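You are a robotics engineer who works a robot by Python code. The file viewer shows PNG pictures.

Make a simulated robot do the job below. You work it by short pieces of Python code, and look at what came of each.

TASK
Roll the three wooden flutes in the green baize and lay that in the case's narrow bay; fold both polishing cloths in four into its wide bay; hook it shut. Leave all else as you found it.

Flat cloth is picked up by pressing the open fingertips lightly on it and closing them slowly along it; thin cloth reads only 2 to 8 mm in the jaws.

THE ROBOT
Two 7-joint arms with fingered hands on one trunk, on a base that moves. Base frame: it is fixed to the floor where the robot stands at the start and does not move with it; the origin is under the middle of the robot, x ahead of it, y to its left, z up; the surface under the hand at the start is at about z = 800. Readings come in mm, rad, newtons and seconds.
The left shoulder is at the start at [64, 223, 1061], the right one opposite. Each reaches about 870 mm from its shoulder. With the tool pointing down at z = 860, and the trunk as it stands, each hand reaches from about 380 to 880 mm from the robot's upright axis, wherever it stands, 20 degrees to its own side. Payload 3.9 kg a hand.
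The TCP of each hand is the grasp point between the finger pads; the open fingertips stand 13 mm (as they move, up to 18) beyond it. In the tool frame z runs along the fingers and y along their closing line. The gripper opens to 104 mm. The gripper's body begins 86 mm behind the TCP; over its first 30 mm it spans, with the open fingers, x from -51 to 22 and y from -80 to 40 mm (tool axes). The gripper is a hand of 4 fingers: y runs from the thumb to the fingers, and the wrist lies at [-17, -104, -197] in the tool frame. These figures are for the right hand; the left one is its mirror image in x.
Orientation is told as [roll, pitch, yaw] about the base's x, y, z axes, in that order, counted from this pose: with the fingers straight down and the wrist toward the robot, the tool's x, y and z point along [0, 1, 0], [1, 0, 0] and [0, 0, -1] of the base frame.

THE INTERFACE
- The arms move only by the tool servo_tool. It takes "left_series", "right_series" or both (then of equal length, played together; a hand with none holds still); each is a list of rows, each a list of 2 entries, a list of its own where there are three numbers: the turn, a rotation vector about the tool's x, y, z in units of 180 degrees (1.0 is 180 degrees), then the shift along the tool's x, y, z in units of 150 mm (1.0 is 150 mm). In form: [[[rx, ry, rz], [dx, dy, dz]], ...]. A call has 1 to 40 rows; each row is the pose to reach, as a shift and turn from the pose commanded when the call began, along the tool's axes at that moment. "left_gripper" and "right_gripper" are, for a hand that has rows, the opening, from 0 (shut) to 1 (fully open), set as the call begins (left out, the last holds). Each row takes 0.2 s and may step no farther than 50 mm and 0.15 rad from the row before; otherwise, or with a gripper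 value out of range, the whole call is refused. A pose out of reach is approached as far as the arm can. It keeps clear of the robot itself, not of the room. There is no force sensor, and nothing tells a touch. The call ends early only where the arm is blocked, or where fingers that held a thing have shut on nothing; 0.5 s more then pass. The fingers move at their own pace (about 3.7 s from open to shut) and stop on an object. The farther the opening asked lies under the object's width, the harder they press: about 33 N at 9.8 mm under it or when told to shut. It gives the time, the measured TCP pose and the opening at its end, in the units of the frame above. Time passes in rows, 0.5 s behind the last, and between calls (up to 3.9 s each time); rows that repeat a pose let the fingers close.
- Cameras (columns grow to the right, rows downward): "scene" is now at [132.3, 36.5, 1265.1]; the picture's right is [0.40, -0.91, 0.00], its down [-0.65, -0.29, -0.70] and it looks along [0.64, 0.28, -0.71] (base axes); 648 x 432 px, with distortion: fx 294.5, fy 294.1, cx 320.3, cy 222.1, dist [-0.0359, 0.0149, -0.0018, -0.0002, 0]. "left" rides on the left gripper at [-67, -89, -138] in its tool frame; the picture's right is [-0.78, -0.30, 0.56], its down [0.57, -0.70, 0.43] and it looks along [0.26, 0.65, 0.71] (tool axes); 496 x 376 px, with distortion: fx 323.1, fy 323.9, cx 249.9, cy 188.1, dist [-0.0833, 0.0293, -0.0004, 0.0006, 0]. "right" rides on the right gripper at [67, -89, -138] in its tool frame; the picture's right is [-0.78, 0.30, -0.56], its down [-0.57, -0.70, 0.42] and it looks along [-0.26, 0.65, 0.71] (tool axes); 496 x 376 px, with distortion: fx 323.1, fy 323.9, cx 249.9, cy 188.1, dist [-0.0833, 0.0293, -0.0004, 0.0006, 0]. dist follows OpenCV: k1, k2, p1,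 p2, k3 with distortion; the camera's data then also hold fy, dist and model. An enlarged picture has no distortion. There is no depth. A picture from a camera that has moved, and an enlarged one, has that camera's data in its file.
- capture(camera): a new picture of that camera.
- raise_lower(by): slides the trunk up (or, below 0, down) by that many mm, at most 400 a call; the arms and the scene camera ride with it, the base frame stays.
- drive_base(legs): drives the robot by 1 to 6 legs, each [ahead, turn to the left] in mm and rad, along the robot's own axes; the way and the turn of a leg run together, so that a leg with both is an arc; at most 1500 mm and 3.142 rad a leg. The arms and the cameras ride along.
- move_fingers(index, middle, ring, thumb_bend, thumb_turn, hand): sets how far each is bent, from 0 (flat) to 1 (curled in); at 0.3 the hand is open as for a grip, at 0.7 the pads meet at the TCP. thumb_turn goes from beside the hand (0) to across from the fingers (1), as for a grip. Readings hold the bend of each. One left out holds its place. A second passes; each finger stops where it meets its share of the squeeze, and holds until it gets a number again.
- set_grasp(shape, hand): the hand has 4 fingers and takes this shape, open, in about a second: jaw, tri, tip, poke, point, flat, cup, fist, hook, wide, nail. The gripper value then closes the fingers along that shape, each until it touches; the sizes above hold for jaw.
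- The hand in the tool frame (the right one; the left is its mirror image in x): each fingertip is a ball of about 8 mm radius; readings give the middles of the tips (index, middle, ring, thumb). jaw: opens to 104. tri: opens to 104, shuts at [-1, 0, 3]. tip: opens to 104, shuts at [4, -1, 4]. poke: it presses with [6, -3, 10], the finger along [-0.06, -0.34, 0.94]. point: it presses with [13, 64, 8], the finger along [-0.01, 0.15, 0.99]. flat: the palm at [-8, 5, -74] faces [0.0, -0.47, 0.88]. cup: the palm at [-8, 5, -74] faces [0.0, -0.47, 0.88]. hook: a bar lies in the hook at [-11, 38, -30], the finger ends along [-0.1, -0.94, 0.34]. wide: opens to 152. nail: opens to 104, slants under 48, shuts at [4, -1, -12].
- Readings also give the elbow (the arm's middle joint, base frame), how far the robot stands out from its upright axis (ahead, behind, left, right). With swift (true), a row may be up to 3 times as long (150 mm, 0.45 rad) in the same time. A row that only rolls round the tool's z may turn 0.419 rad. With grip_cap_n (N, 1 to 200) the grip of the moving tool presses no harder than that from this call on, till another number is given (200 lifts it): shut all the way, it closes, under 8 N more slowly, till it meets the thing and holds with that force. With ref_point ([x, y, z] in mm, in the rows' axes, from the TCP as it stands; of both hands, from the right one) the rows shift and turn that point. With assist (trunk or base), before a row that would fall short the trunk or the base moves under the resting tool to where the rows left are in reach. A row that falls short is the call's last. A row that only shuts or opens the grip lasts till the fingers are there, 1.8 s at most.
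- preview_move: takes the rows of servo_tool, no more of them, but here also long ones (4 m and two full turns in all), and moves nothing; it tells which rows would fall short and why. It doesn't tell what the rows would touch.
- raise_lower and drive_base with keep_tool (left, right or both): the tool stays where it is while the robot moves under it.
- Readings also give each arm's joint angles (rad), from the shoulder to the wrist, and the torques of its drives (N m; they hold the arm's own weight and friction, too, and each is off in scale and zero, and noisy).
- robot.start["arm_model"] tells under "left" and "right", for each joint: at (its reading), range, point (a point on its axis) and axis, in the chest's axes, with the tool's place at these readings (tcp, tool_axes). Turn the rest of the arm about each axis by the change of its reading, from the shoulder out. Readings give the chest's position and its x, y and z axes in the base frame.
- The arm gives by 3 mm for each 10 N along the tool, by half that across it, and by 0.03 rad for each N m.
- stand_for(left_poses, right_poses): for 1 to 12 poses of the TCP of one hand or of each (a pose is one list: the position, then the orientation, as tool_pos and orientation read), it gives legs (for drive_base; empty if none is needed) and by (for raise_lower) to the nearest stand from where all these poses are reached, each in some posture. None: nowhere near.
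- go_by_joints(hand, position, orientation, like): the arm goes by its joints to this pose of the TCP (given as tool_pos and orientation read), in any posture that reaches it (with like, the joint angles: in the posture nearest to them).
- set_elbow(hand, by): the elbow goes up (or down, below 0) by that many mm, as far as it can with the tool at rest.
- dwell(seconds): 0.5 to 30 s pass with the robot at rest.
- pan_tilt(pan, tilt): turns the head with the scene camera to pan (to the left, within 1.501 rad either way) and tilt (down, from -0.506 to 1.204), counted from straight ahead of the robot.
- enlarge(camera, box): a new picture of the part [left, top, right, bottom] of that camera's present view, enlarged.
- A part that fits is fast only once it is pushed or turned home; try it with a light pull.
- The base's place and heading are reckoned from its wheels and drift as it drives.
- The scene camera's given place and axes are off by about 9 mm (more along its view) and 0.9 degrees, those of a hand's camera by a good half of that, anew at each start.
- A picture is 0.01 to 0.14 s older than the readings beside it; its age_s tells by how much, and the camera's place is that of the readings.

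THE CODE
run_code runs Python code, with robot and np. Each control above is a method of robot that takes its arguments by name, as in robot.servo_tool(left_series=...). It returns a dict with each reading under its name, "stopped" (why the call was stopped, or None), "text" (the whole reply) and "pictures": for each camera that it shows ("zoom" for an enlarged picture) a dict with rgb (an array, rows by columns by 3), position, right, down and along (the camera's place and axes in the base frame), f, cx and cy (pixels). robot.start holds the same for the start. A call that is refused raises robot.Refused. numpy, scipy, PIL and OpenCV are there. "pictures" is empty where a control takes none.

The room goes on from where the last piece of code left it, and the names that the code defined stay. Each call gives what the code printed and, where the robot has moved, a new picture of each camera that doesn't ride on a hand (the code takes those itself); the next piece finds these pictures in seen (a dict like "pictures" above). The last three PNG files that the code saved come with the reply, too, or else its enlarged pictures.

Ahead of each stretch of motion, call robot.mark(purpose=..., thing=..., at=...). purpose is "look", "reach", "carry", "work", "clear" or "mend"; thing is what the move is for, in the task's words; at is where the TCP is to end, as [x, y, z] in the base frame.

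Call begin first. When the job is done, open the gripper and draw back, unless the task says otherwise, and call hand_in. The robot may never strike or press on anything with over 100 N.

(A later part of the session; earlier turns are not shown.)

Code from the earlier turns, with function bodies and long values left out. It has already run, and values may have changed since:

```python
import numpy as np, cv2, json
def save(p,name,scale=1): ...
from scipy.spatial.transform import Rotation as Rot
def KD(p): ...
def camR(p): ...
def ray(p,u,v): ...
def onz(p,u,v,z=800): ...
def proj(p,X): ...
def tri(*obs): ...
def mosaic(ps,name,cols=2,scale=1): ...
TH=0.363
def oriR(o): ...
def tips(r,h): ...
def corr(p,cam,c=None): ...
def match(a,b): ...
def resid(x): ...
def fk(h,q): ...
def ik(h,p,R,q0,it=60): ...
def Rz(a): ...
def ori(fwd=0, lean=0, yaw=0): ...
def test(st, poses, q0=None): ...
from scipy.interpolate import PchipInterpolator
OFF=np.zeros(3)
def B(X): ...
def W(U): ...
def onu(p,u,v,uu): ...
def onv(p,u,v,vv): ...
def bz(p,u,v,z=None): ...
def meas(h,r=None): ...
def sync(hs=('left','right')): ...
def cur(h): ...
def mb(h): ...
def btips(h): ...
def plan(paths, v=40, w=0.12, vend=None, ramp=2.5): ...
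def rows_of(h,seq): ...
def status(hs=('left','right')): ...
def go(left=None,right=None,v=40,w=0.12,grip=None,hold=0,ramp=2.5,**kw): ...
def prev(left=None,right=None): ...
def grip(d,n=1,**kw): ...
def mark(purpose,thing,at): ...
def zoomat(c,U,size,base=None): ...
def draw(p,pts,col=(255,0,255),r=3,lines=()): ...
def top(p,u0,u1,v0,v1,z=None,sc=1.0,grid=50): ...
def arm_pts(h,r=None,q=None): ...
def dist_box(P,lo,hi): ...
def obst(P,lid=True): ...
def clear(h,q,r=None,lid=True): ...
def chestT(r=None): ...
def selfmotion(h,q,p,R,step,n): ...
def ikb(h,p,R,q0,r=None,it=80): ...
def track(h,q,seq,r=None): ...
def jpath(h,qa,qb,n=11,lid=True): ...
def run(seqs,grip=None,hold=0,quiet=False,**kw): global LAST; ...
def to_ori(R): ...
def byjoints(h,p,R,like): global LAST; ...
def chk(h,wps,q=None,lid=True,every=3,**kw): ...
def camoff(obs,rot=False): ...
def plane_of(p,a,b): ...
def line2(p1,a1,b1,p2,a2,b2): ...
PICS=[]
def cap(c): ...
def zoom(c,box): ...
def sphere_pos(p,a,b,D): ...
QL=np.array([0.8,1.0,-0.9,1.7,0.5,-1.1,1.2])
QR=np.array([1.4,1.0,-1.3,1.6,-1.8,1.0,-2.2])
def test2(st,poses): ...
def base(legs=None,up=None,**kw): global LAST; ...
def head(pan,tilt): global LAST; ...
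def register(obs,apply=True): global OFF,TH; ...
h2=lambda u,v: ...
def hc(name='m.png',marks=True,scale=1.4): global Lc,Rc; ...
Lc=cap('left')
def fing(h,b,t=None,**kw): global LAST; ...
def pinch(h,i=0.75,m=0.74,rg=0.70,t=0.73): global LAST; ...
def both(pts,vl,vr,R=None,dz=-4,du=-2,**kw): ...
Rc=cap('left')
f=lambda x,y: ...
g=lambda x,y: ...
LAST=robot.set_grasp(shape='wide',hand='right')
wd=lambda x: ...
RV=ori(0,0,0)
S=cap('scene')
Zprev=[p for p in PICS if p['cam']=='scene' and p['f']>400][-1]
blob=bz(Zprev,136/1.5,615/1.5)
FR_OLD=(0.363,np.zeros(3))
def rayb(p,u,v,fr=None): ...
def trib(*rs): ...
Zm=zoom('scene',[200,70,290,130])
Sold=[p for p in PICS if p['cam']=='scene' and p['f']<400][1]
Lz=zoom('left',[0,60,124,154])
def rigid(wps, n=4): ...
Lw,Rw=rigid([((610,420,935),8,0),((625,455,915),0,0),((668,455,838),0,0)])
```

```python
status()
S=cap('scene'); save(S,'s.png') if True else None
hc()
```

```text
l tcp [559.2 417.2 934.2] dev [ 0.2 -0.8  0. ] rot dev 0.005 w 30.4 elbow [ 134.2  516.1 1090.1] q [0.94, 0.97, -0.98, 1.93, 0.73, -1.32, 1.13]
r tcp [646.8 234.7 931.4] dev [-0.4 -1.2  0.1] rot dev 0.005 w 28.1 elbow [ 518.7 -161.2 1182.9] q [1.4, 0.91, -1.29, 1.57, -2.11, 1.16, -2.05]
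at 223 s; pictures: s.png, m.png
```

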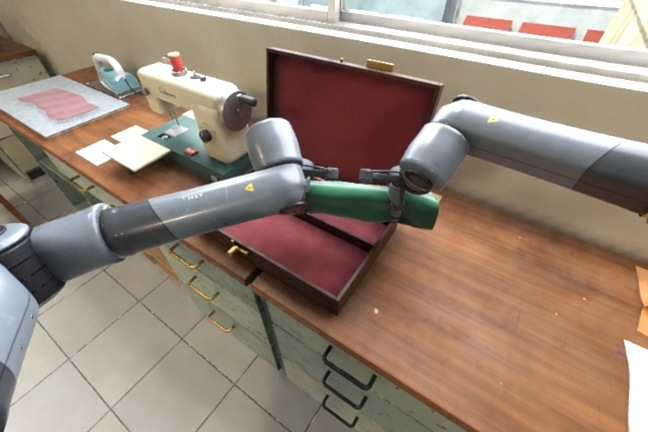

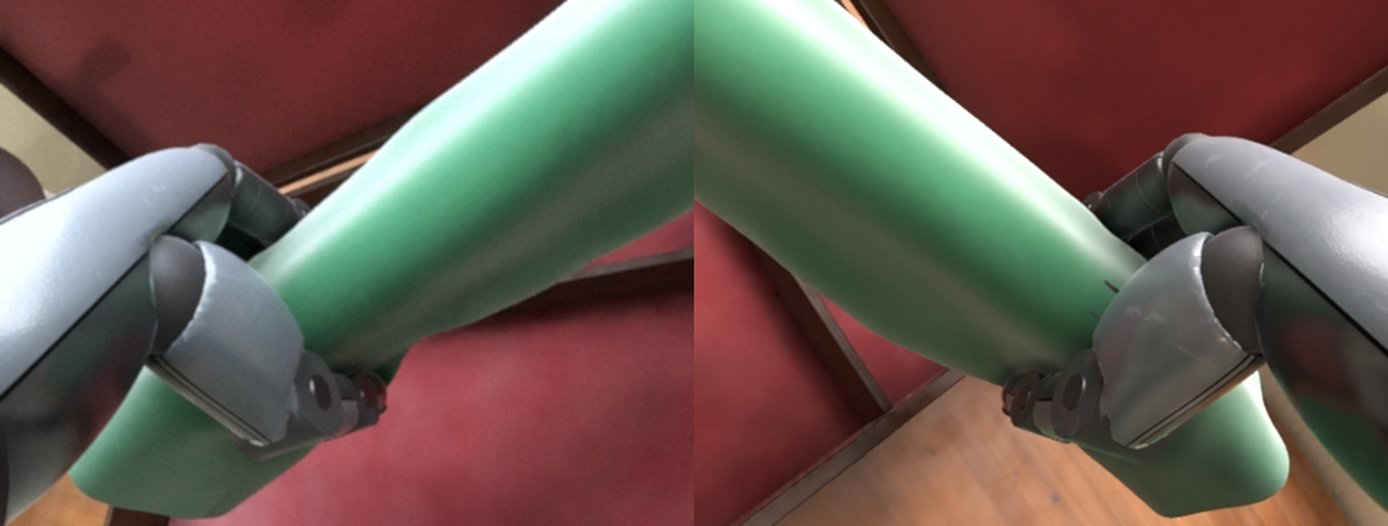

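```python
print(LAST['left_fingertips'],LAST['right_fingertips'],LAST['left_bend'],LAST['right_bend'])
mark('carry','roll of flutes in the baize',(655,455,880))
Lw,Rw=rigid([((610,420,935),8,0),((628,455,915),0,0),((645,455,885),0,0)])
go(left=Lw,right=Rw,v=25,w=0.08)
S=cap('scene')
Z=zoomat('scene',(660,455,870),240,S); save(Z,'z.png')
hc()
```

```text
[[-8.9, 18.9, 3.0], [11.1, 20.0, 2.9], [30.0, 19.8, -0.8], [0.6, -24.0, 0.5]] [[8.1, 17.3, 3.0], [-10.7, 17.6, 3.4], [-31.1, 17.3, -0.6], [0.1, -25.8, 1.6]] [0.62, 0.61, 0.61, 0.57, 1.0] [0.63, 0.63, 0.63, 0.6, 1.0]
stopped: None {} t 225.8 chest 1157.8
l tcp [645.3 555.5 887.2] dev [ 0.3 -0.7  0.8] rot dev 0.006 w 27.3 elbow [ 197.2  485.2 1095.1] q [1.08, 0.77, -0.94, 1.1, 1.25, -0.91, 0.02]
r tcp [645.1 353.6 883.6] dev [ 0.1 -0.2  0.1] rot dev 0.008 w 26.7 elbow [ 480.1    8.3 1153. ] q [1.49, 0.3, -1.34, 0.91, -2.23, 1.36, -1.69]
at 228 s; pictures: scene, z.png, m.png
```

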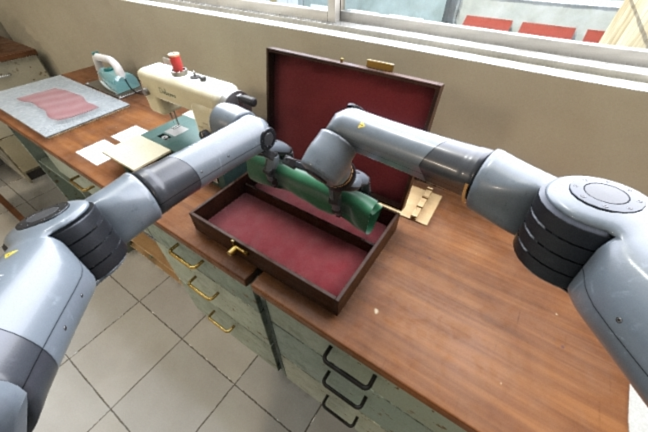

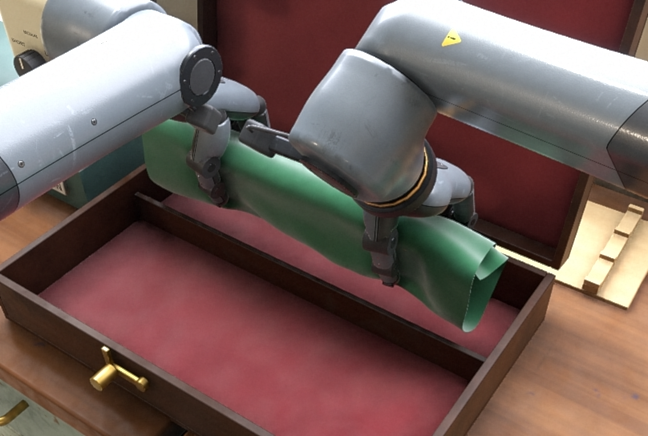

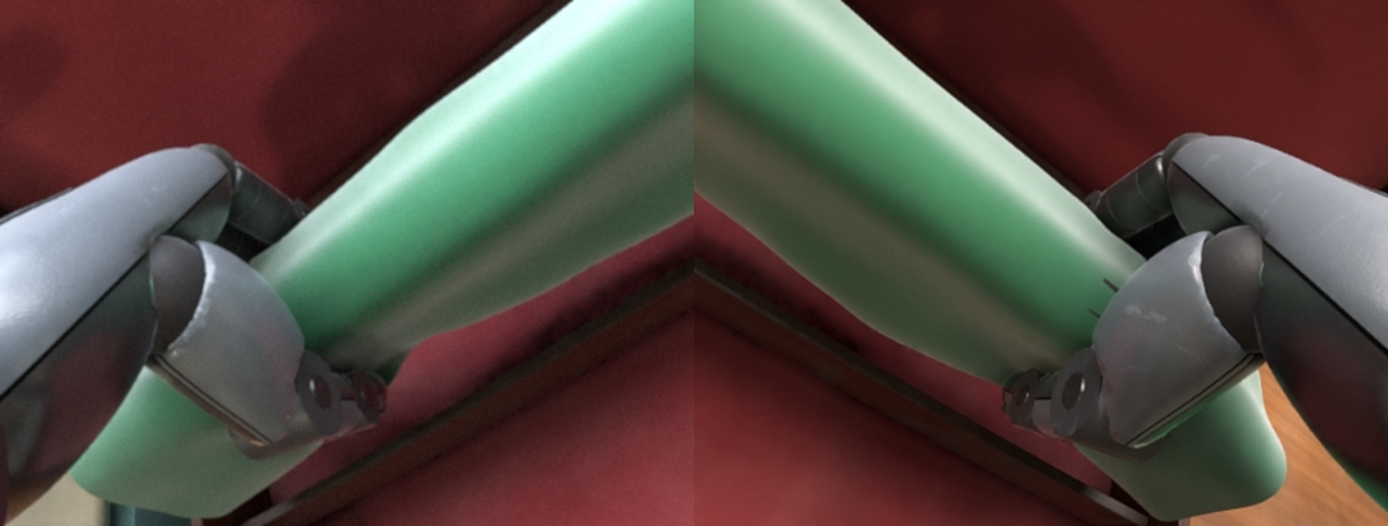

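```python
Z1=zoomat('scene',(650,265,860),90,S); Z2=zoomat('scene',(650,650,860),90,S)
lines=[((437,245,854),(732,245,854)),((437,678,854),(732,678,854)),((437,245,854),(437,678,854)),((732,245,854),(732,678,854)),((617,253,835.5),(617,669,835.5)),((446,253,854),(722.5,253,854)),((446,669,854),(722.5,669,854))]
mosaic([draw(Z1,[],lines=lines),draw(Z2,[],lines=lines),Z1,Z2],'z.png')
```

```text
at 233 s; pictures: z.png
```

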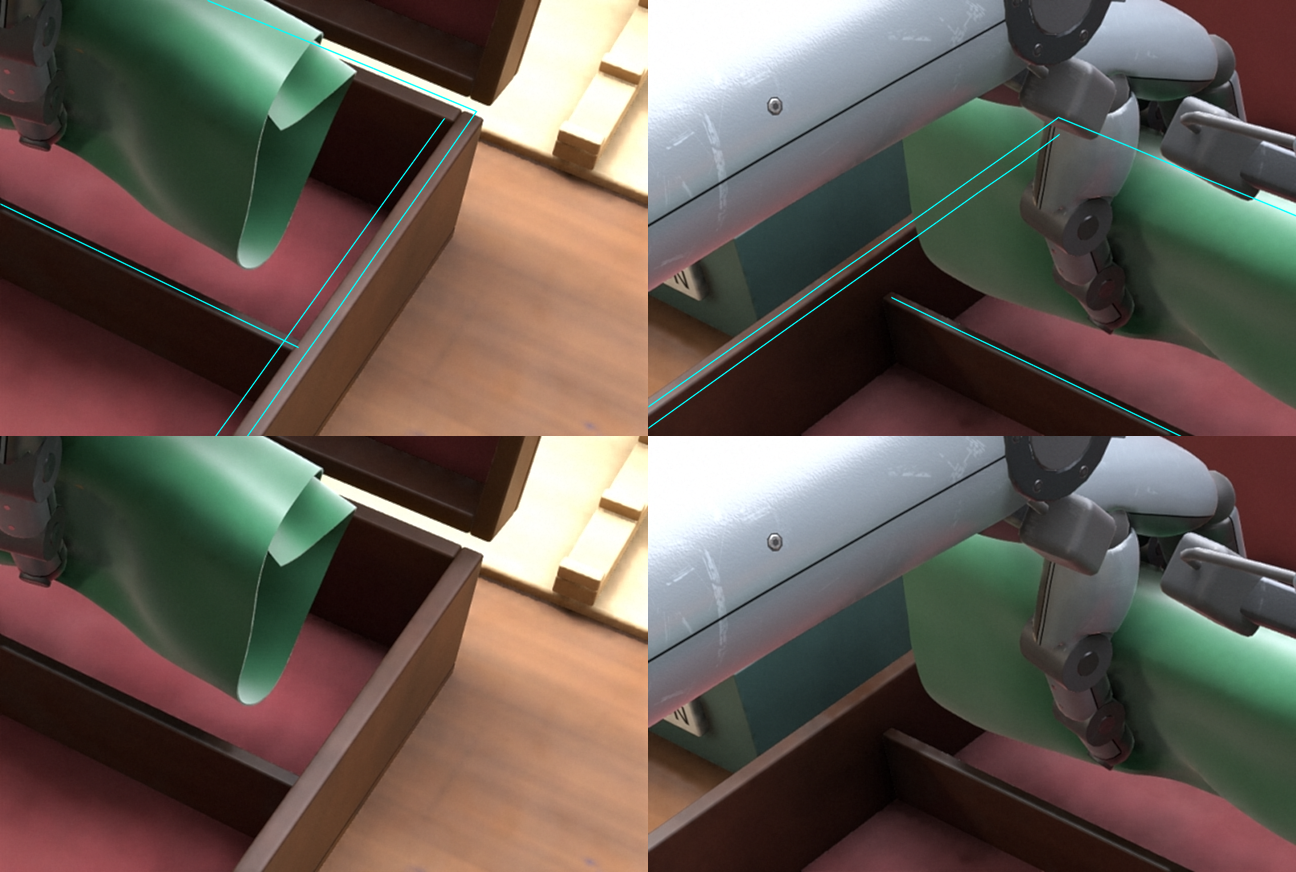

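```python
for uu in (635,645,655):
    print(uu,'R bottom',onu(Z1,248,267,uu),'near side',onu(Z1,255,170,uu-12),'top',onu(Z1,320,35,uu),'| L',onu(Z2,285,270,uu),onu(Z2,266,220,uu-10),onu(Z2,256,150,uu-20))
print(bz(Z1,481,120,854),bz(Z1,458,120,854),bz(Z1,299,347,835.5),bz(Z2,240,294,835.5))
print(btips('left'),btips('right'))
im=mosaic([draw(Z1,btips('right')),draw(Z2,btips('left'))],'z.png')
```

```text
635 R bottom [635.  281.4 839.9] near side [623.  279.8 896.9] top [635.  271.2 948.2] | L [635.  662.1 840.7] [625.  654.7 874.4] [615.  639.3 918.1]
645 R bottom [645.  285.2 828.3] near side [633.  283.7 886.3] top [645.  274.8 939. ] | L [645.  674.3 829.1] [635.  667.  863.3] [625.  651.6 907.8]
655 R bottom [655.  289.  816.7] near side [643.  287.5 875.7] top [655.  278.4 929.8] | L [655.  686.6 817.5] [645.  679.4 852.2] [635.  663.9 897.5]
[728.8 241.9 854. ] [724.3 248.5 854. ] [617.  252.8 835.5] [617.8 671.6 835.5]
[[663.1 547.6 883.4]
 [663.9 566.4 883.4]
 [665.  585.6 888.2]
 [622.3 555.8 884.4]] [[665.1 361.5 880. ]
 [662.9 342.4 879.8]
 [662.4 322.8 883.6]
 [622.4 354.7 882. ]]
at 233 s; pictures: z.png
```

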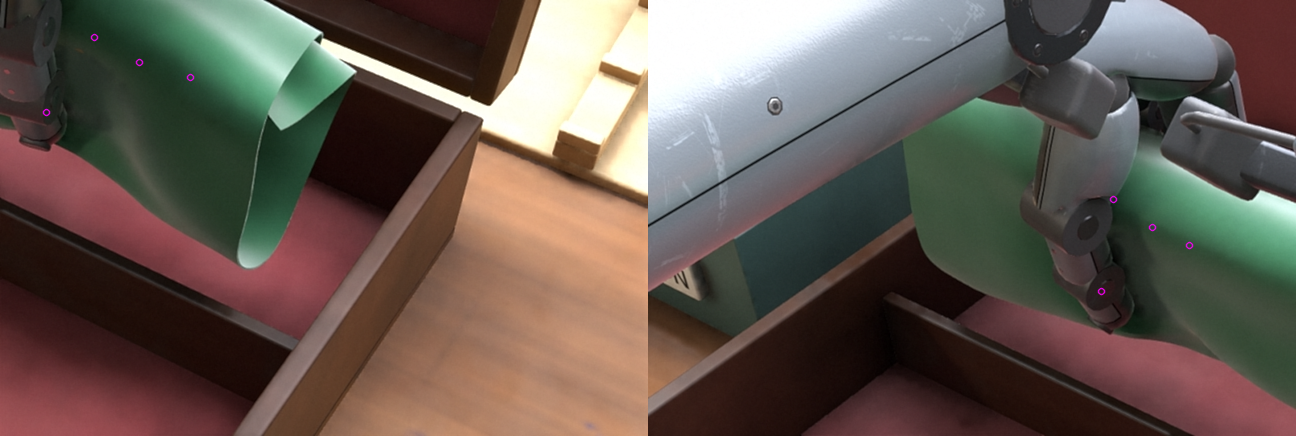

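```python
print(trib(rayb(Z1,246,267),rayb(Rc,(1165-694)/1.4,516/1.4)))
print(trib(rayb(Z2,288,270),rayb(Lc,205/1.4,515/1.4)))
ZR=zoom('right',[260,200,496,376]); ZL=zoom('left',[0,200,236,376])
mosaic([draw(ZL,[],lines=lines),draw(ZR,[],lines=lines)],'z.png')
```

```text
(array([611.1, 271.7, 870.4]), [2.2, 2.2])
(array([616.6, 642.4, 870.6]), [8.9, 8.9])
at 238 s; pictures: z.png
```

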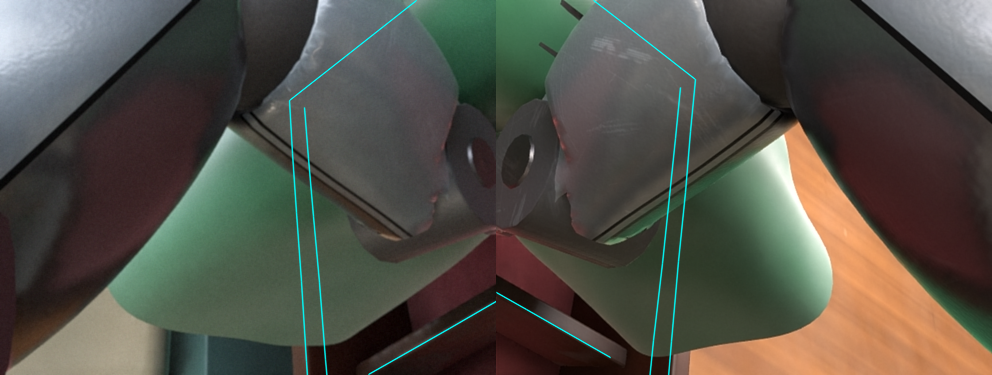

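```python
mark('carry','roll of flutes in the baize',(668,455,827))
Lw,Rw=rigid([((662,455,876),0,0),((668,455,855),0,0),((668,455,827),0,0)])
go(left=Lw,right=Rw,v=14,w=0.08)
S=cap('scene')
Z1=zoomat('scene',(660,310,850),110,S); Z2=zoomat('scene',(660,600,850),110,S)
Lc=cap('left'); Rc=cap('right')
mosaic([Z2,Z1,Lc,Rc],'m.png')
```

```text
stopped: None {} t 240.7 chest 1158.0
l tcp [667.2 556.7 838.6] dev [-0.8  0.5 10.1] rot dev 0.038 w 25.8 elbow [ 229.9  451.2 1079. ] q [1.1, 0.59, -0.95, 0.82, 1.26, -0.79, -0.11]
r tcp [665.  354.2 829.9] dev [-3.   0.3  4.4] rot dev 0.012 w 26.7 elbow [ 465.8   24.8 1123.9] q [1.42, 0.21, -1.37, 0.71, -2.27, 1.21, -1.73]
at 243 s; pictures: scene, m.png
```

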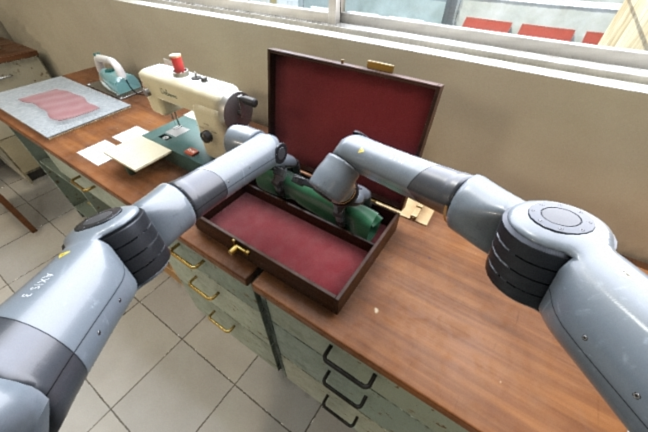

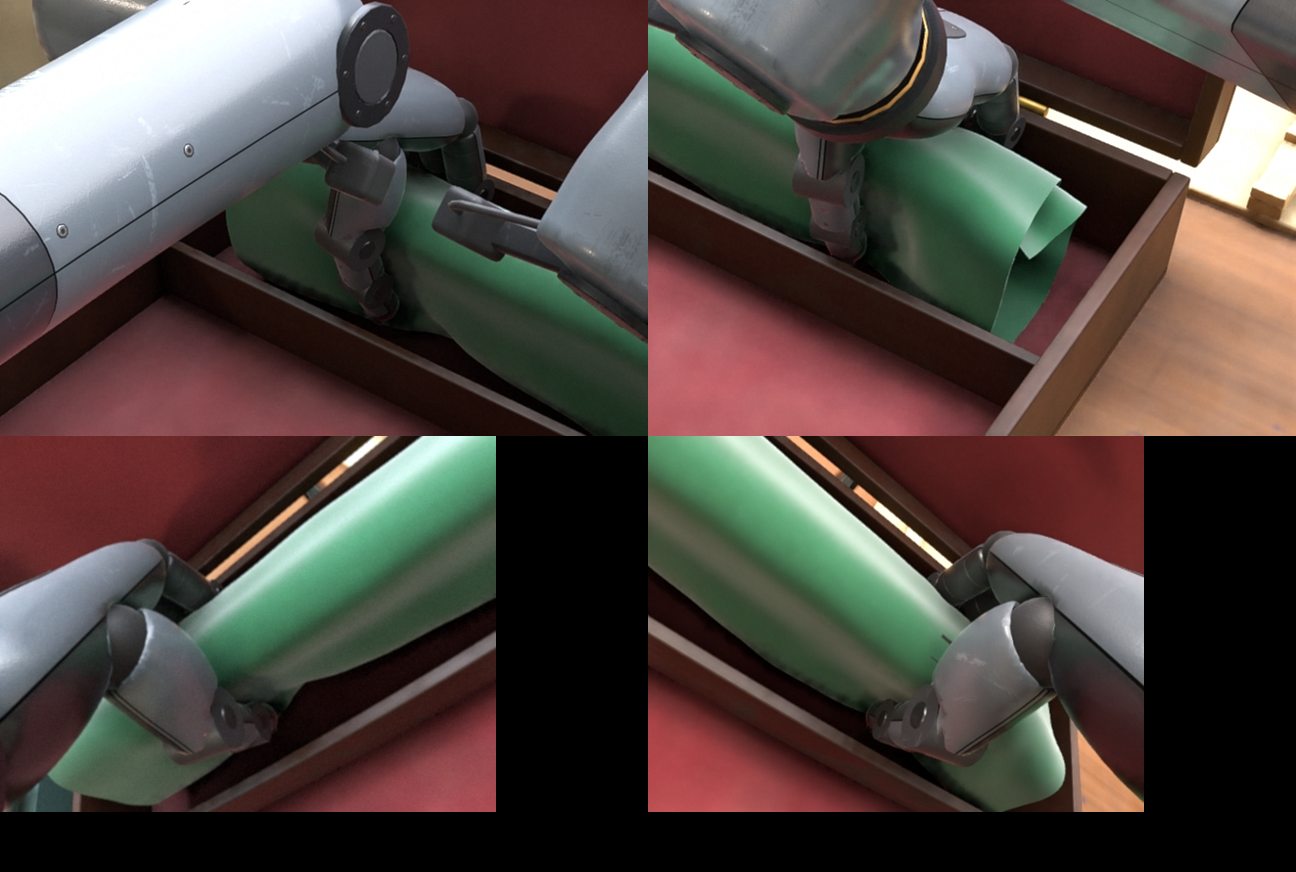

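```python
A=zoomat('scene',(715,545,860),50,S); Bz=zoomat('scene',(715,335,860),50,S)
ZL=zoom('left',[110,70,290,206]); ZR=zoom('right',[206,70,386,206])
ln=[((722.5,253,854),(722.5,669,854)),((731,253,854),(731,669,854))]
mosaic([draw(A,btips('left'),lines=ln),draw(Bz,btips('right'),lines=ln),draw(ZL,[],lines=ln),draw(ZR,[],lines=ln)],'m.png')
for h in ('left','right'):
    p,R=mb(h); pc,Rc_=cur(h); print(h,Rot.from_matrix(R@Rc_.T).as_rotvec().round(3),LAST[h+'_fingertips'],btips(h).round(1).tolist())
```

```text
left [ 0. -0.  0.] [[-8.0, 17.7, 3.8], [10.7, 18.4, 4.2], [30.0, 19.8, -0.8], [-0.4, -24.4, 1.8]] [[685.0, 548.9, 835.3], [685.6, 567.6, 835.3], [686.7, 586.8, 840.7], [642.8, 556.2, 835.9]]
right [ 0. -0. -0.] [[8.2, 19.8, 3.6], [-10.9, 17.9, 3.9], [-30.5, 17.7, 0.1], [0.8, -22.8, 1.6]] [[685.0, 362.2, 826.6], [682.9, 343.1, 826.2], [682.5, 323.5, 829.9], [642.3, 355.2, 828.0]]
at 249 s; pictures: m.png
```

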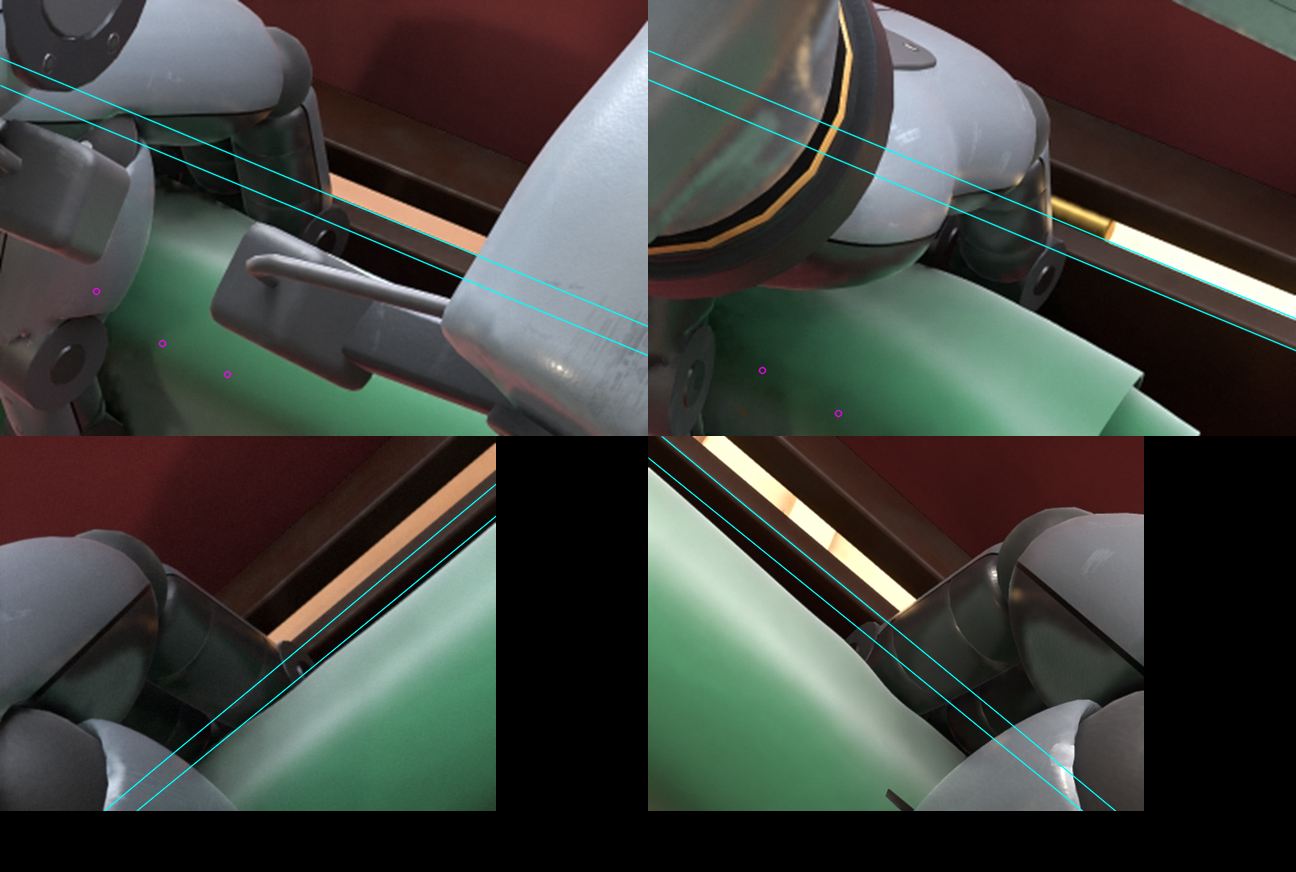

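```python
print('L idx hub',trib(rayb(A,322,238),rayb(ZL,298,234)))
print('L knuckle',trib(rayb(A,285,65),rayb(ZL,125,135)))
print('R ring hub', onv(Bz,396,278,313), onv(Bz,396,278,316))
print('rim from L cam',trib(rayb(A,420,255),rayb(ZL,400,140)))
for y in (232,252): print(bz(A,400,y,854))
print(bz(ZL,496,35,857),bz(ZL,496,50,857),bz(ZL,496,35,860),bz(ZL,496,50,860))
```

```text
L idx hub (array([710.3, 540. , 862.7]), [1.9, 1.9])
L knuckle (array([705.3, 543.2, 907.1]), [0.4, 0.4])
R ring hub [706.5 313.  860.8] [714.3 316.  853.5]
rim from L cam (array([708.1, 511.5, 868.6]), [0.2, 0.2])
[728.4 532.3 854. ]
[722.5 528.  854. ]
[730.2 485.7 857. ] [726.2 487.5 857. ] [726.  485.8 860. ] [722.  487.5 860. ]
at 249 s; pictures: none, as the robot has not moved
```

```python
pl,Rl=cur('left'); pr,Rr=cur('right')
go(left=[((663,pl[1],836),Rl),((661,pl[1],832),Rl)],right=[((663,pr[1],830),Rr),((661,pr[1],828),Rr)],v=6)
for h in ('left','right'): print(btips(h).round(1).tolist())
```

```text
stopped: None {} t 255.1 chest 1157.7
l tcp [660.8 556.4 832.5] dev [-0.2  0.2  0.5] rot dev 0.010 w 26.0 elbow [ 224.   458.6 1081.1] q [1.1, 0.63, -0.99, 0.87, 1.29, -0.8, -0.08]
r tcp [660.9 353.6 828.4] dev [-0.1 -0.2  0.4] rot dev 0.005 w 26.5 elbow [ 466.    22.5 1125.1] q [1.43, 0.22, -1.38, 0.74, -2.26, 1.24, -1.72]
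[[678.6, 548.5, 828.8], [679.2, 567.2, 828.5], [680.4, 586.5, 833.7], [636.4, 555.8, 830.5]]
[[680.8, 361.6, 824.8], [678.7, 342.5, 824.6], [678.3, 322.9, 828.5], [638.1, 354.7, 826.7]]
at 255 s; pictures: scene
```

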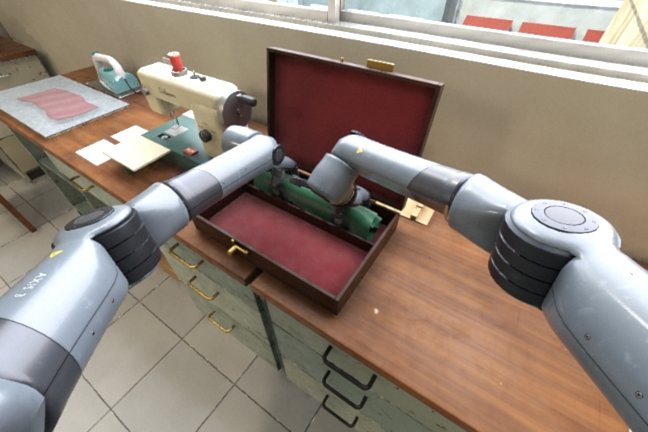

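```python
mark('clear','roll of flutes in the baize',(650,455,915))
pl,Rl=cur('left'); pr,Rr=cur('right')
def step(u,dz,op,v=4,**kw):
    return go(left=[((u,pl[1],pl[2]+dz),Rl)],right=[((u,pr[1],pr[2]+dz),Rr)],v=v,grip={'left':wd(op),'right':wd(op)},**kw)
ok=step(662,3,40,v=2)
ok=ok and step(663,14,56,v=4)
Lc=cap('left'); Rc=cap('right'); a1=[Lc,Rc]
ok=ok and step(658,30,74,v=6)
Lc=cap('left'); Rc=cap('right')
S=cap('scene'); Z=zoomat('scene',(660,430,850),200,S); save(Z,'z.png')
mosaic(a1+[Lc,Rc],'m.png')
```

```text
stopped: None {} t 260.0 chest 1157.8
l tcp [661.5 556.  834.7] dev [-0.5 -0.2 -0.3] rot dev 0.004 w 29.5 elbow [ 225.1  458.1 1081.8] q [1.1, 0.63, -0.99, 0.86, 1.3, -0.81, -0.09]
r tcp [661.8 353.7 830.5] dev [-0.2 -0.1 -0.5] rot dev 0.004 w 27.9 elbow [ 468.5   20.6 1125.9] q [1.43, 0.22, -1.37, 0.75, -2.26, 1.23, -1.72]
stopped: None {} t 262.6 chest 1157.7
l tcp [663.4 556.4 847. ] dev [0.4 0.3 1. ] rot dev 0.013 w 55.2 elbow [ 224.5  460.5 1086. ] q [1.11, 0.64, -0.98, 0.88, 1.29, -0.82, -0.07]
r tcp [663.4 353.1 842.2] dev [ 0.4 -0.8  0.2] rot dev 0.004 w 49.8 elbow [ 470.    18.9 1131.9] q [1.44, 0.24, -1.37, 0.77, -2.26, 1.25, -1.72]
stopped: None {} t 265.6 chest 1157.5
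l tcp [658.3 555.9 861.6] dev [ 0.3 -0.3 -0.4] rot dev 0.006 w 74.1 elbow [ 215.9  468.8 1090.1] q [1.11, 0.69, -0.97, 0.95, 1.28, -0.86, -0.04]
r tcp [658.1 353.2 857.2] dev [ 0.1 -0.6 -0.8] rot dev 0.002 w 73.8 elbow [ 473.9   14.6 1139.9] q [1.46, 0.26, -1.37, 0.82, -2.24, 1.28, -1.72]
at 266 s; pictures: scene, z.png, m.png
```

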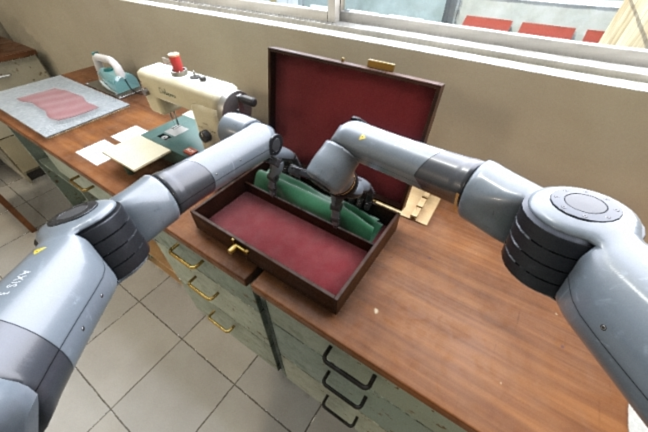

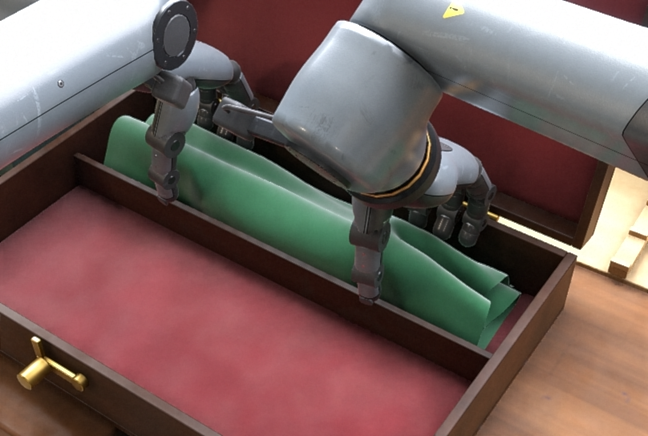

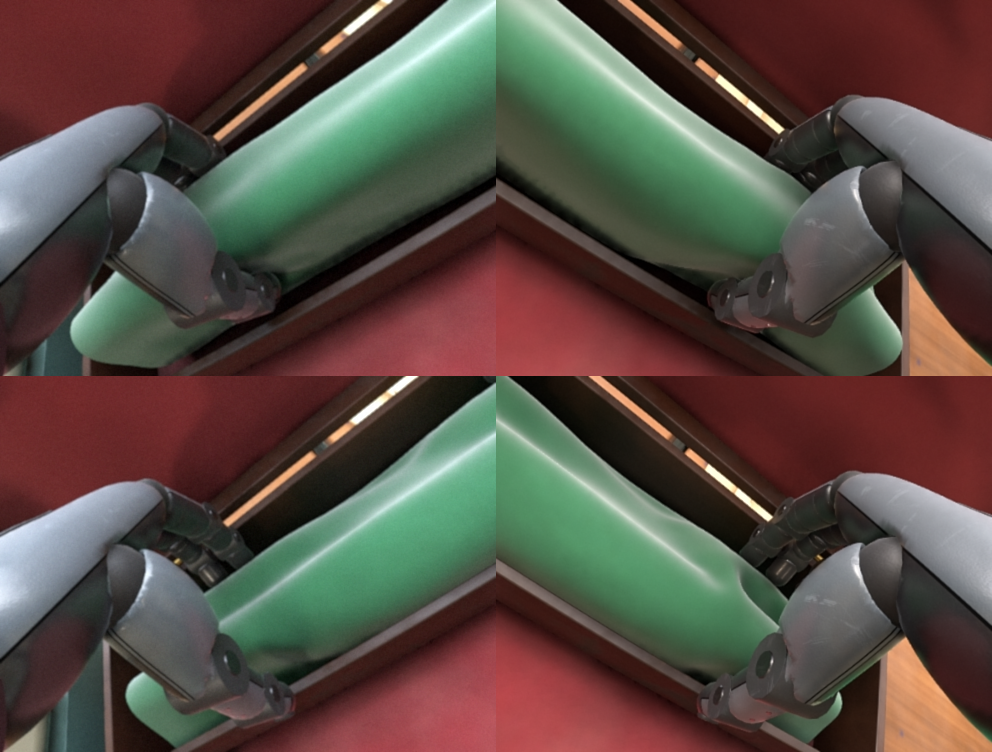

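```python
Z1=zoomat('scene',(665,285,850),70,S); Z2=zoomat('scene',(660,635,850),70,S)
ZR=zoom('right',[260,220,420,376]); ZL=zoom('left',[76,220,236,376])
mosaic([Z2,Z1,ZL,ZR],'m.png')
for vv in (270,280): print(onv(Z,489,302,vv),onv(Z,506,275,vv),onv(Z,520,292,vv))
for vv in (645,655): print(onv(Z,123,117,vv))
```

```text
[634.4 270.  869.3] [659.6 270.  875.6] [700.9 270.  822.2]
[662.6 280.  838.6] [689.3 280.  845.2] [733.2 280.  788.5]
[661.4 645.  863.1]
[670.3 655.  853.7]
at 266 s; pictures: m.png
```

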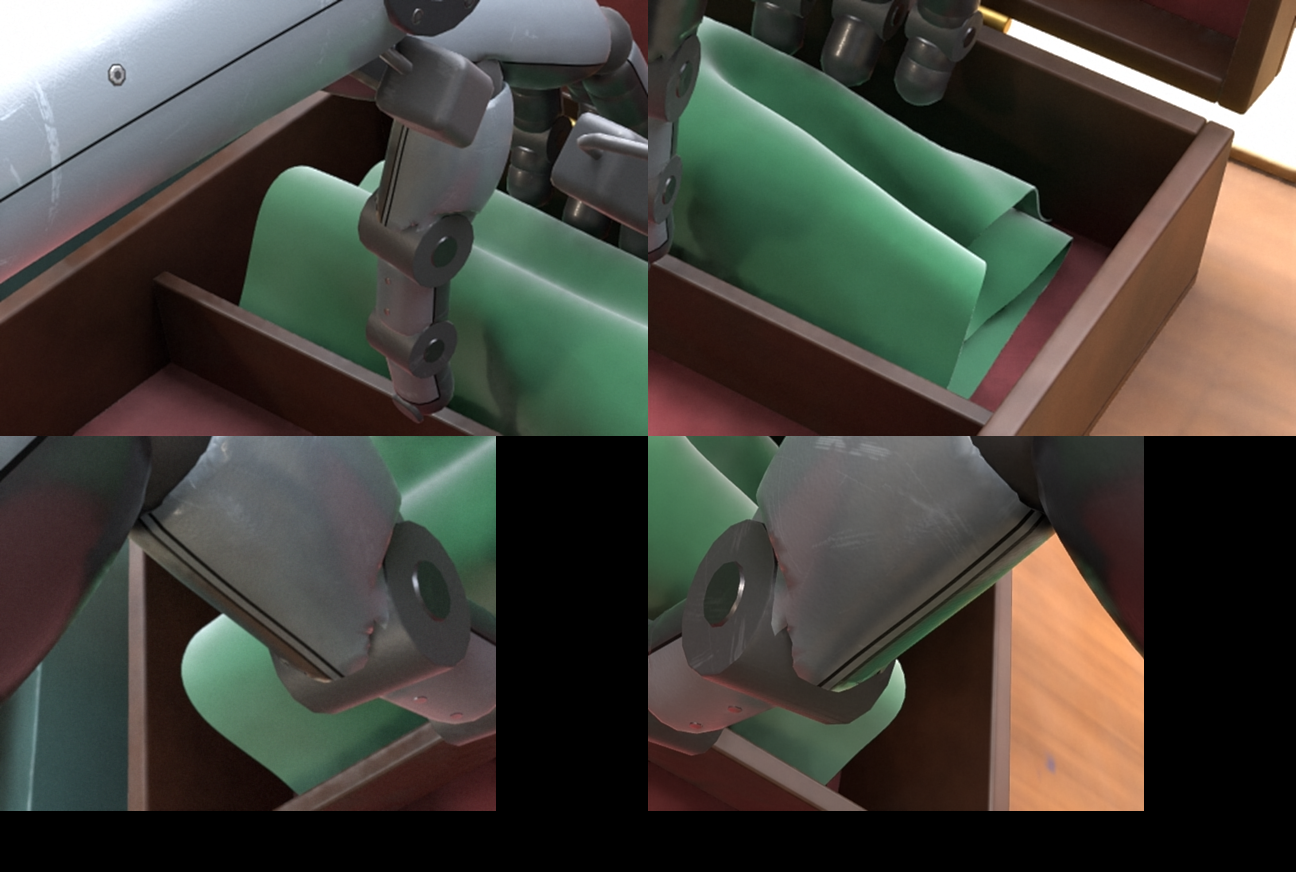

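```python
print('R end ridge',trib(rayb(Z1,984-648,266),rayb(ZR,901-648,675-436)))
print('L end ridge',trib(rayb(Z2,297,168),rayb(ZL,187,650-436)))
print('tail corner',bz(Z1,1051-648,220,806), 'bottom layer', bz(Z1,975-648,390,805),bz(Z1,1040-648,295,805))
```

```text
R end ridge (array([651.7, 275.2, 850.7]), [0.6, 0.6])
L end ridge (array([667.9, 651.3, 858.8]), [1.3, 1.3])
tail corner [718.5 282.  806. ] bottom layer [650.1 271.1 805. ] [691.4 272.  805. ]
at 266 s; pictures: none, as the robot has not moved
```

```python
def rob():
    x,y,hd=LAST['robot x, y, heading']; return B([x,y,0])[:2],hd-TH
def rf(a,l,z,stand=None):
    c,hd=stand or rob(); return np.r_[np.array(c)+Rz(hd)[:2,:2]@[a,l],z]
c,hd=rob(); print(c,hd)
Lw=[((652,552,905),RV),((590,515,935),ori(0,0,8)),(rf(520,215,945),ori(0,0,np.degrees(hd)))]
Rw=[((652,350,901),RV),((625,255,932),ori(0,0,8)),(rf(520,-215,941),ori(0,0,np.degrees(hd)))]
chk('left',Lw); chk('right',Rw)
prev(Lw,Rw)
```

```text
[54.3 20. ] 0.45741474458762144
0 [657.4 555.7 876.5] [1.12, 0.7, -0.96, 0.97, 1.29, -0.89, -0.03] mg 0.94 el [ 215.3  472.3 1096. ] {'case': 130, 'bench': 187, 'wall': 329, 'lid': 131}
3 [597.2 518.9 933.8] [1.01, 1.0, -0.94, 1.56, 1.11, -1.0, 0.45] mg 0.96 el [ 139.7  520.4 1111.1] {'case': 187, 'bench': 244, 'wall': 391, 'lid': 201}
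6 [499.9 471.8 943.1] [0.82, 1.27, -0.88, 2.08, 0.9, -1.12, 0.94] mg 0.44 el [  55.   541.8 1125.1] {'case': 197, 'bench': 254, 'wall': 488, 'lid': 299}
9 [425.9 442.5 945. ] [0.67, 1.47, -0.82, 2.38, 0.81, -1.18, 1.23] mg 0.13 el [  -1.   542.9 1150.9] {'case': 212, 'bench': 257, 'wall': 561, 'lid': 370}
0 [656.6 353.5 872.8] [1.48, 0.29, -1.36, 0.84, -2.22, 1.31, -1.72] mg 0.64 el [ 477.    12.  1147.8] {'case': 126, 'bench': 183, 'wall': 310, 'lid': 125}
3 [630.2 285.6 927.9] [1.5, 0.65, -1.35, 1.37, -2.16, 1.4, -1.68] mg 0.61 el [ 513.9  -78.6 1184.3] {'case': 181, 'bench': 238, 'wall': 333, 'lid': 157}
6 [619.2 175.4 937.8] [1.43, 1.08, -1.34, 1.82, -2.11, 1.27, -1.8] mg 0.70 el [ 511.  -203.8 1203.9] {'case': 213, 'bench': 248, 'wall': 337, 'lid': 191}
9 [615.9  71.6 940.9] [1.33, 1.5, -1.34, 2.06, -2.01, 1.01, -2.08] mg 0.45 el [ 457.3 -311.1 1225.6] {'case': 279, 'bench': 252, 'wall': 330, 'lid': 260}
10 [615.8  56.7 941. ] [1.32, 1.56, -1.34, 2.08, -1.98, 0.97, -2.13] mg 0.43 el [ 446.  -324.  1229.4] {'case': 291, 'bench': 252, 'wall': 328, 'lid': 271}
every row is in reach
left fingertips at the last pose, as now bent (base frame): [[294.0, 584.0, 941.0], [279.0, 599.0, 941.0], [263.0, 615.0, 945.0], [223.0, 527.0, 942.0]]
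right fingertips at the last pose, as now bent (base frame): [[584.0, 297.0, 937.0], [600.0, 283.0, 937.0], [616.0, 267.0, 941.0], [529.0, 226.0, 938.0]]
at 266 s; pictures: scene
```

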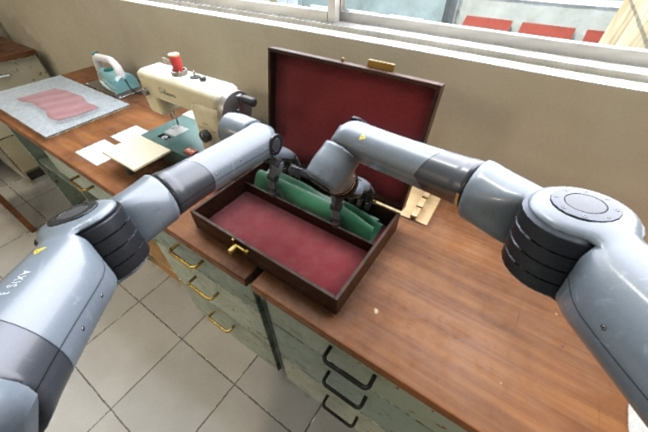

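```python
Lw=[((652,552,905),RV),((590,515,930),ori(0,0,8)),(rf(555,205,930),ori(0,0,np.degrees(hd)))]
Rw=[((652,350,901),RV),((635,255,927),ori(0,0,8)),(rf(555,-205,926),ori(0,0,np.degrees(hd)))]
mark('clear','roll of flutes in the baize',Lw[-1][0])
go(left=Lw,right=Rw,v=40,grip_cap_n=200)
S=cap('scene'); Z=zoomat('scene',(660,430,830),220,S); save(Z,'z.png'); hc()
```

```text
stopped: None {} t 268.1 chest 1156.9
l tcp [461.1 448.7 929.7] dev [-0.6 -0.3 -0.3] rot dev 0.005 w 74.1 elbow [  30.6  541.8 1120.8] q [0.71, 1.32, -0.87, 2.25, 0.77, -1.21, 1.18]
r tcp [642.2  80.6 925.4] dev [-0.6 -0.5 -0.6] rot dev 0.005 w 73.4 elbow [ 467.6 -300.8 1210.1] q [1.27, 1.44, -1.31, 1.95, -2.02, 0.97, -2.15]
at 268 s; pictures: scene, z.png, m.png
```

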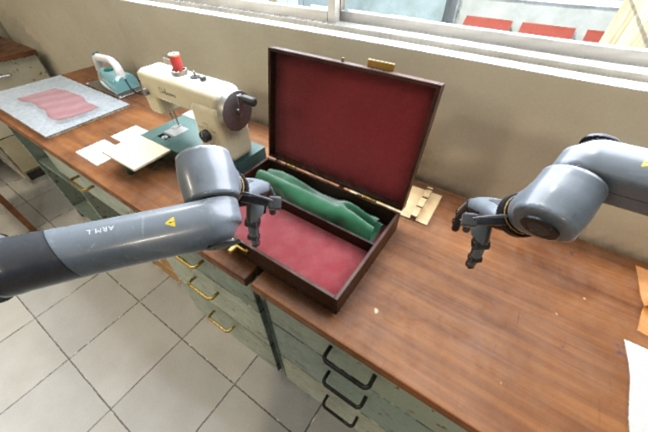

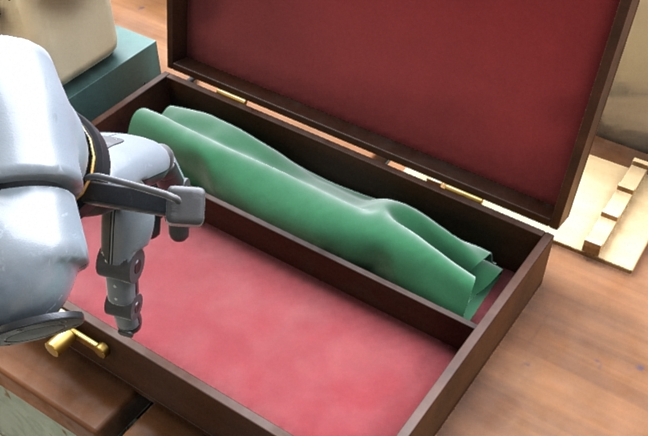

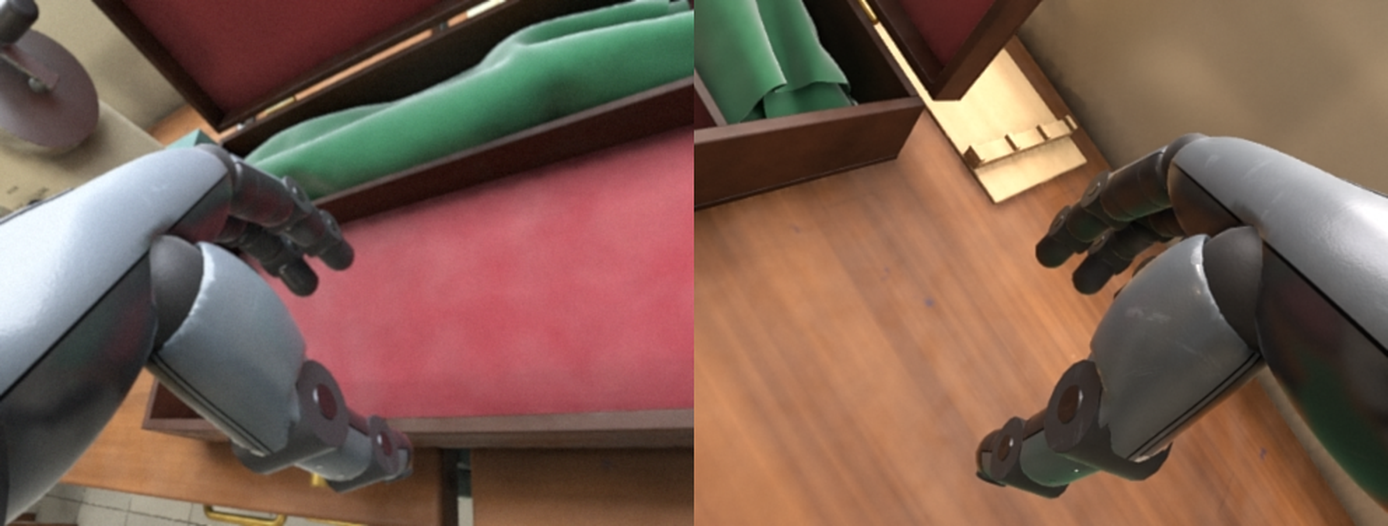

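```python
Zr=zoom('right',[0,0,150,113]); Zs=zoomat('scene',(670,380,830),110,S); mosaic([Zs,Zr],'r.png')
S_case=S
mark('look','polishing cloths',cur('right')[0])
head(-0.85,0.80)
S=cap('scene'); Zo=zoomat('scene',(840,-380,800),130,S); Zw=zoomat('scene',(560,-380,800),220,S); mosaic([Zo,Zw],'z.png')
```

```text
at 270 s; pictures: scene, r.png, z.png
```

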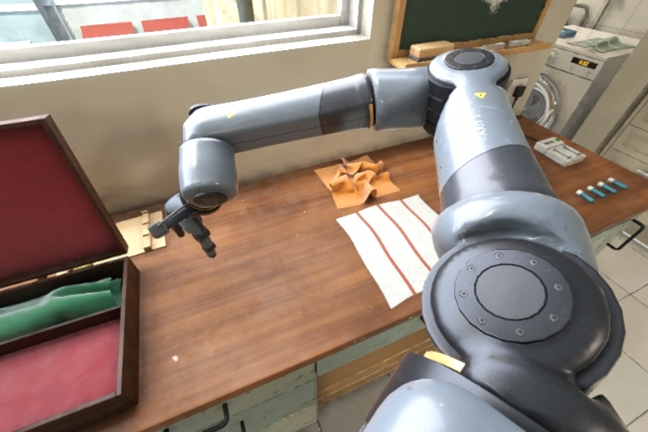

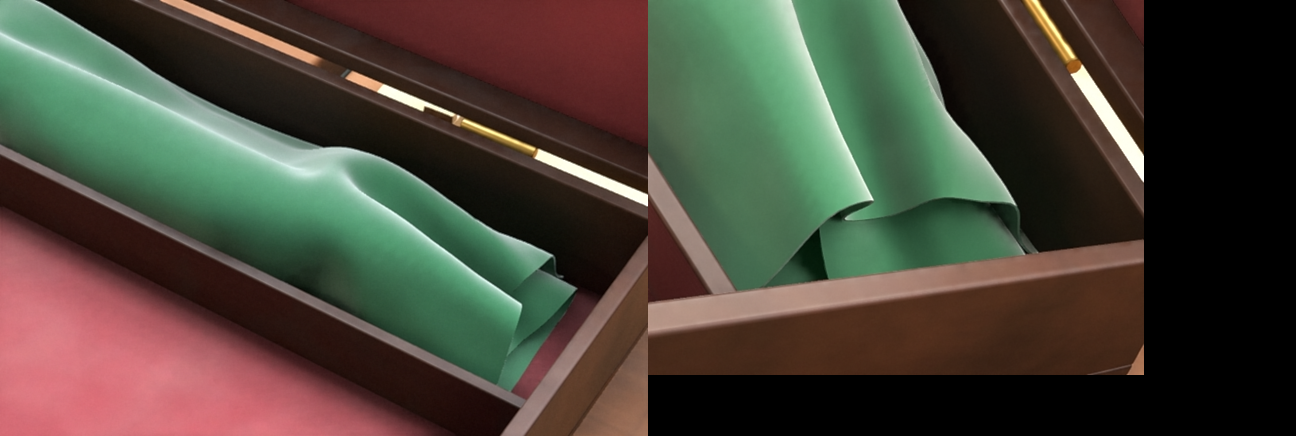

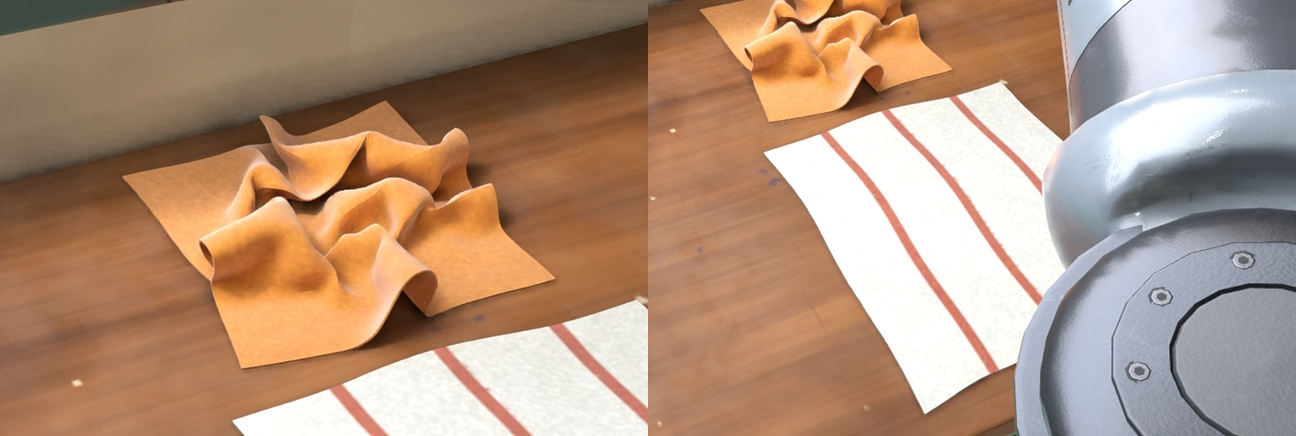

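```python
print([bz(Zw,x-648,y).round(1).tolist() for x,y in [(765,153),(925,414),(1003,83)]])
print([bz(Zo,x,y).round(1).tolist() for x,y in [(123,177),(242,369),(555,279),(386,101)]])
```

```text
[[702.3, -253.4, 797.0], [418.4, -245.6, 797.0], [697.2, -517.5, 797.0]]
[[934.7, -282.8, 797.0], [738.5, -275.0, 797.0], [735.3, -482.3, 797.0], [944.6, -484.4, 797.0]]
at 270 s; pictures: none, as the robot has not moved
```

```python
print(QL,QR)
for hd_ in (-0.35,-0.45,-0.55,-0.65):
    test2((54,20,hd_,1157),[('p','left',(560,-280,817),RV),('p','right',(560,-480,813),RV),('u','left',(520,-220,940),RV),('u','right',(520,-420,940),RV),
       ('e','left',(600,-200,830),ori(-25)),('e','right',(600,-400,830),ori(-25)),('f2','left',(550,-300,817),ori(0,0,-90)),('f2','right',(550,-300,817),ori(0,0,90)),
       ('o','left',(760,-295,820),ori(25,0,-25)),('o','right',(760,-462,820),ori(25,0,0))])
```

```text
[ 0.8  1.  -0.9  1.7  0.5 -1.1  1.2] [ 1.4  1.  -1.3  1.6 -1.8  1.  -2.2]
(54, 20, -0.35, 1157)  | pL m0.44 q4=1.41 | pR X13 | uL m0.48 q4=1.96 | uR m0.02 q4=1.72 | eL m0.65 q4=1.47 | eR X9 | f2L m0.81 q4=1.44 | f2R X83 | oL m0.56 q4=0.83 | oR X63
(54, 20, -0.45, 1157)  | pL m0.39 q4=1.52 | pR X15 | uL m0.45 q4=2.06 | uR m0.02 q4=1.63 | eL m0.64 q4=1.60 | eR X12 | f2L m0.95 q4=1.57 | f2R X80 | oL m0.70 q4=1.01 | oR X81
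(54, 20, -0.55, 1157)  | pL m0.35 q4=1.63 | pR X17 | uL m0.36 q4=2.15 | uR m0.02 q4=1.54 | eL m0.64 q4=1.72 | eR X17 | f2L m0.83 q4=1.68 | f2R X247 | oL m0.83 q4=1.15 | oR X120
(54, 20, -0.65, 1157)  | pL m0.32 q4=1.75 | pR X20 | uL m0.27 q4=2.24 | uR X3 | eL m0.64 q4=1.83 | eR X30 | f2L m0.73 q4=1.79 | f2R X368 | oL m0.96 q4=1.28 | oR X172
at 270 s; pictures: none, as the robot has not moved
```

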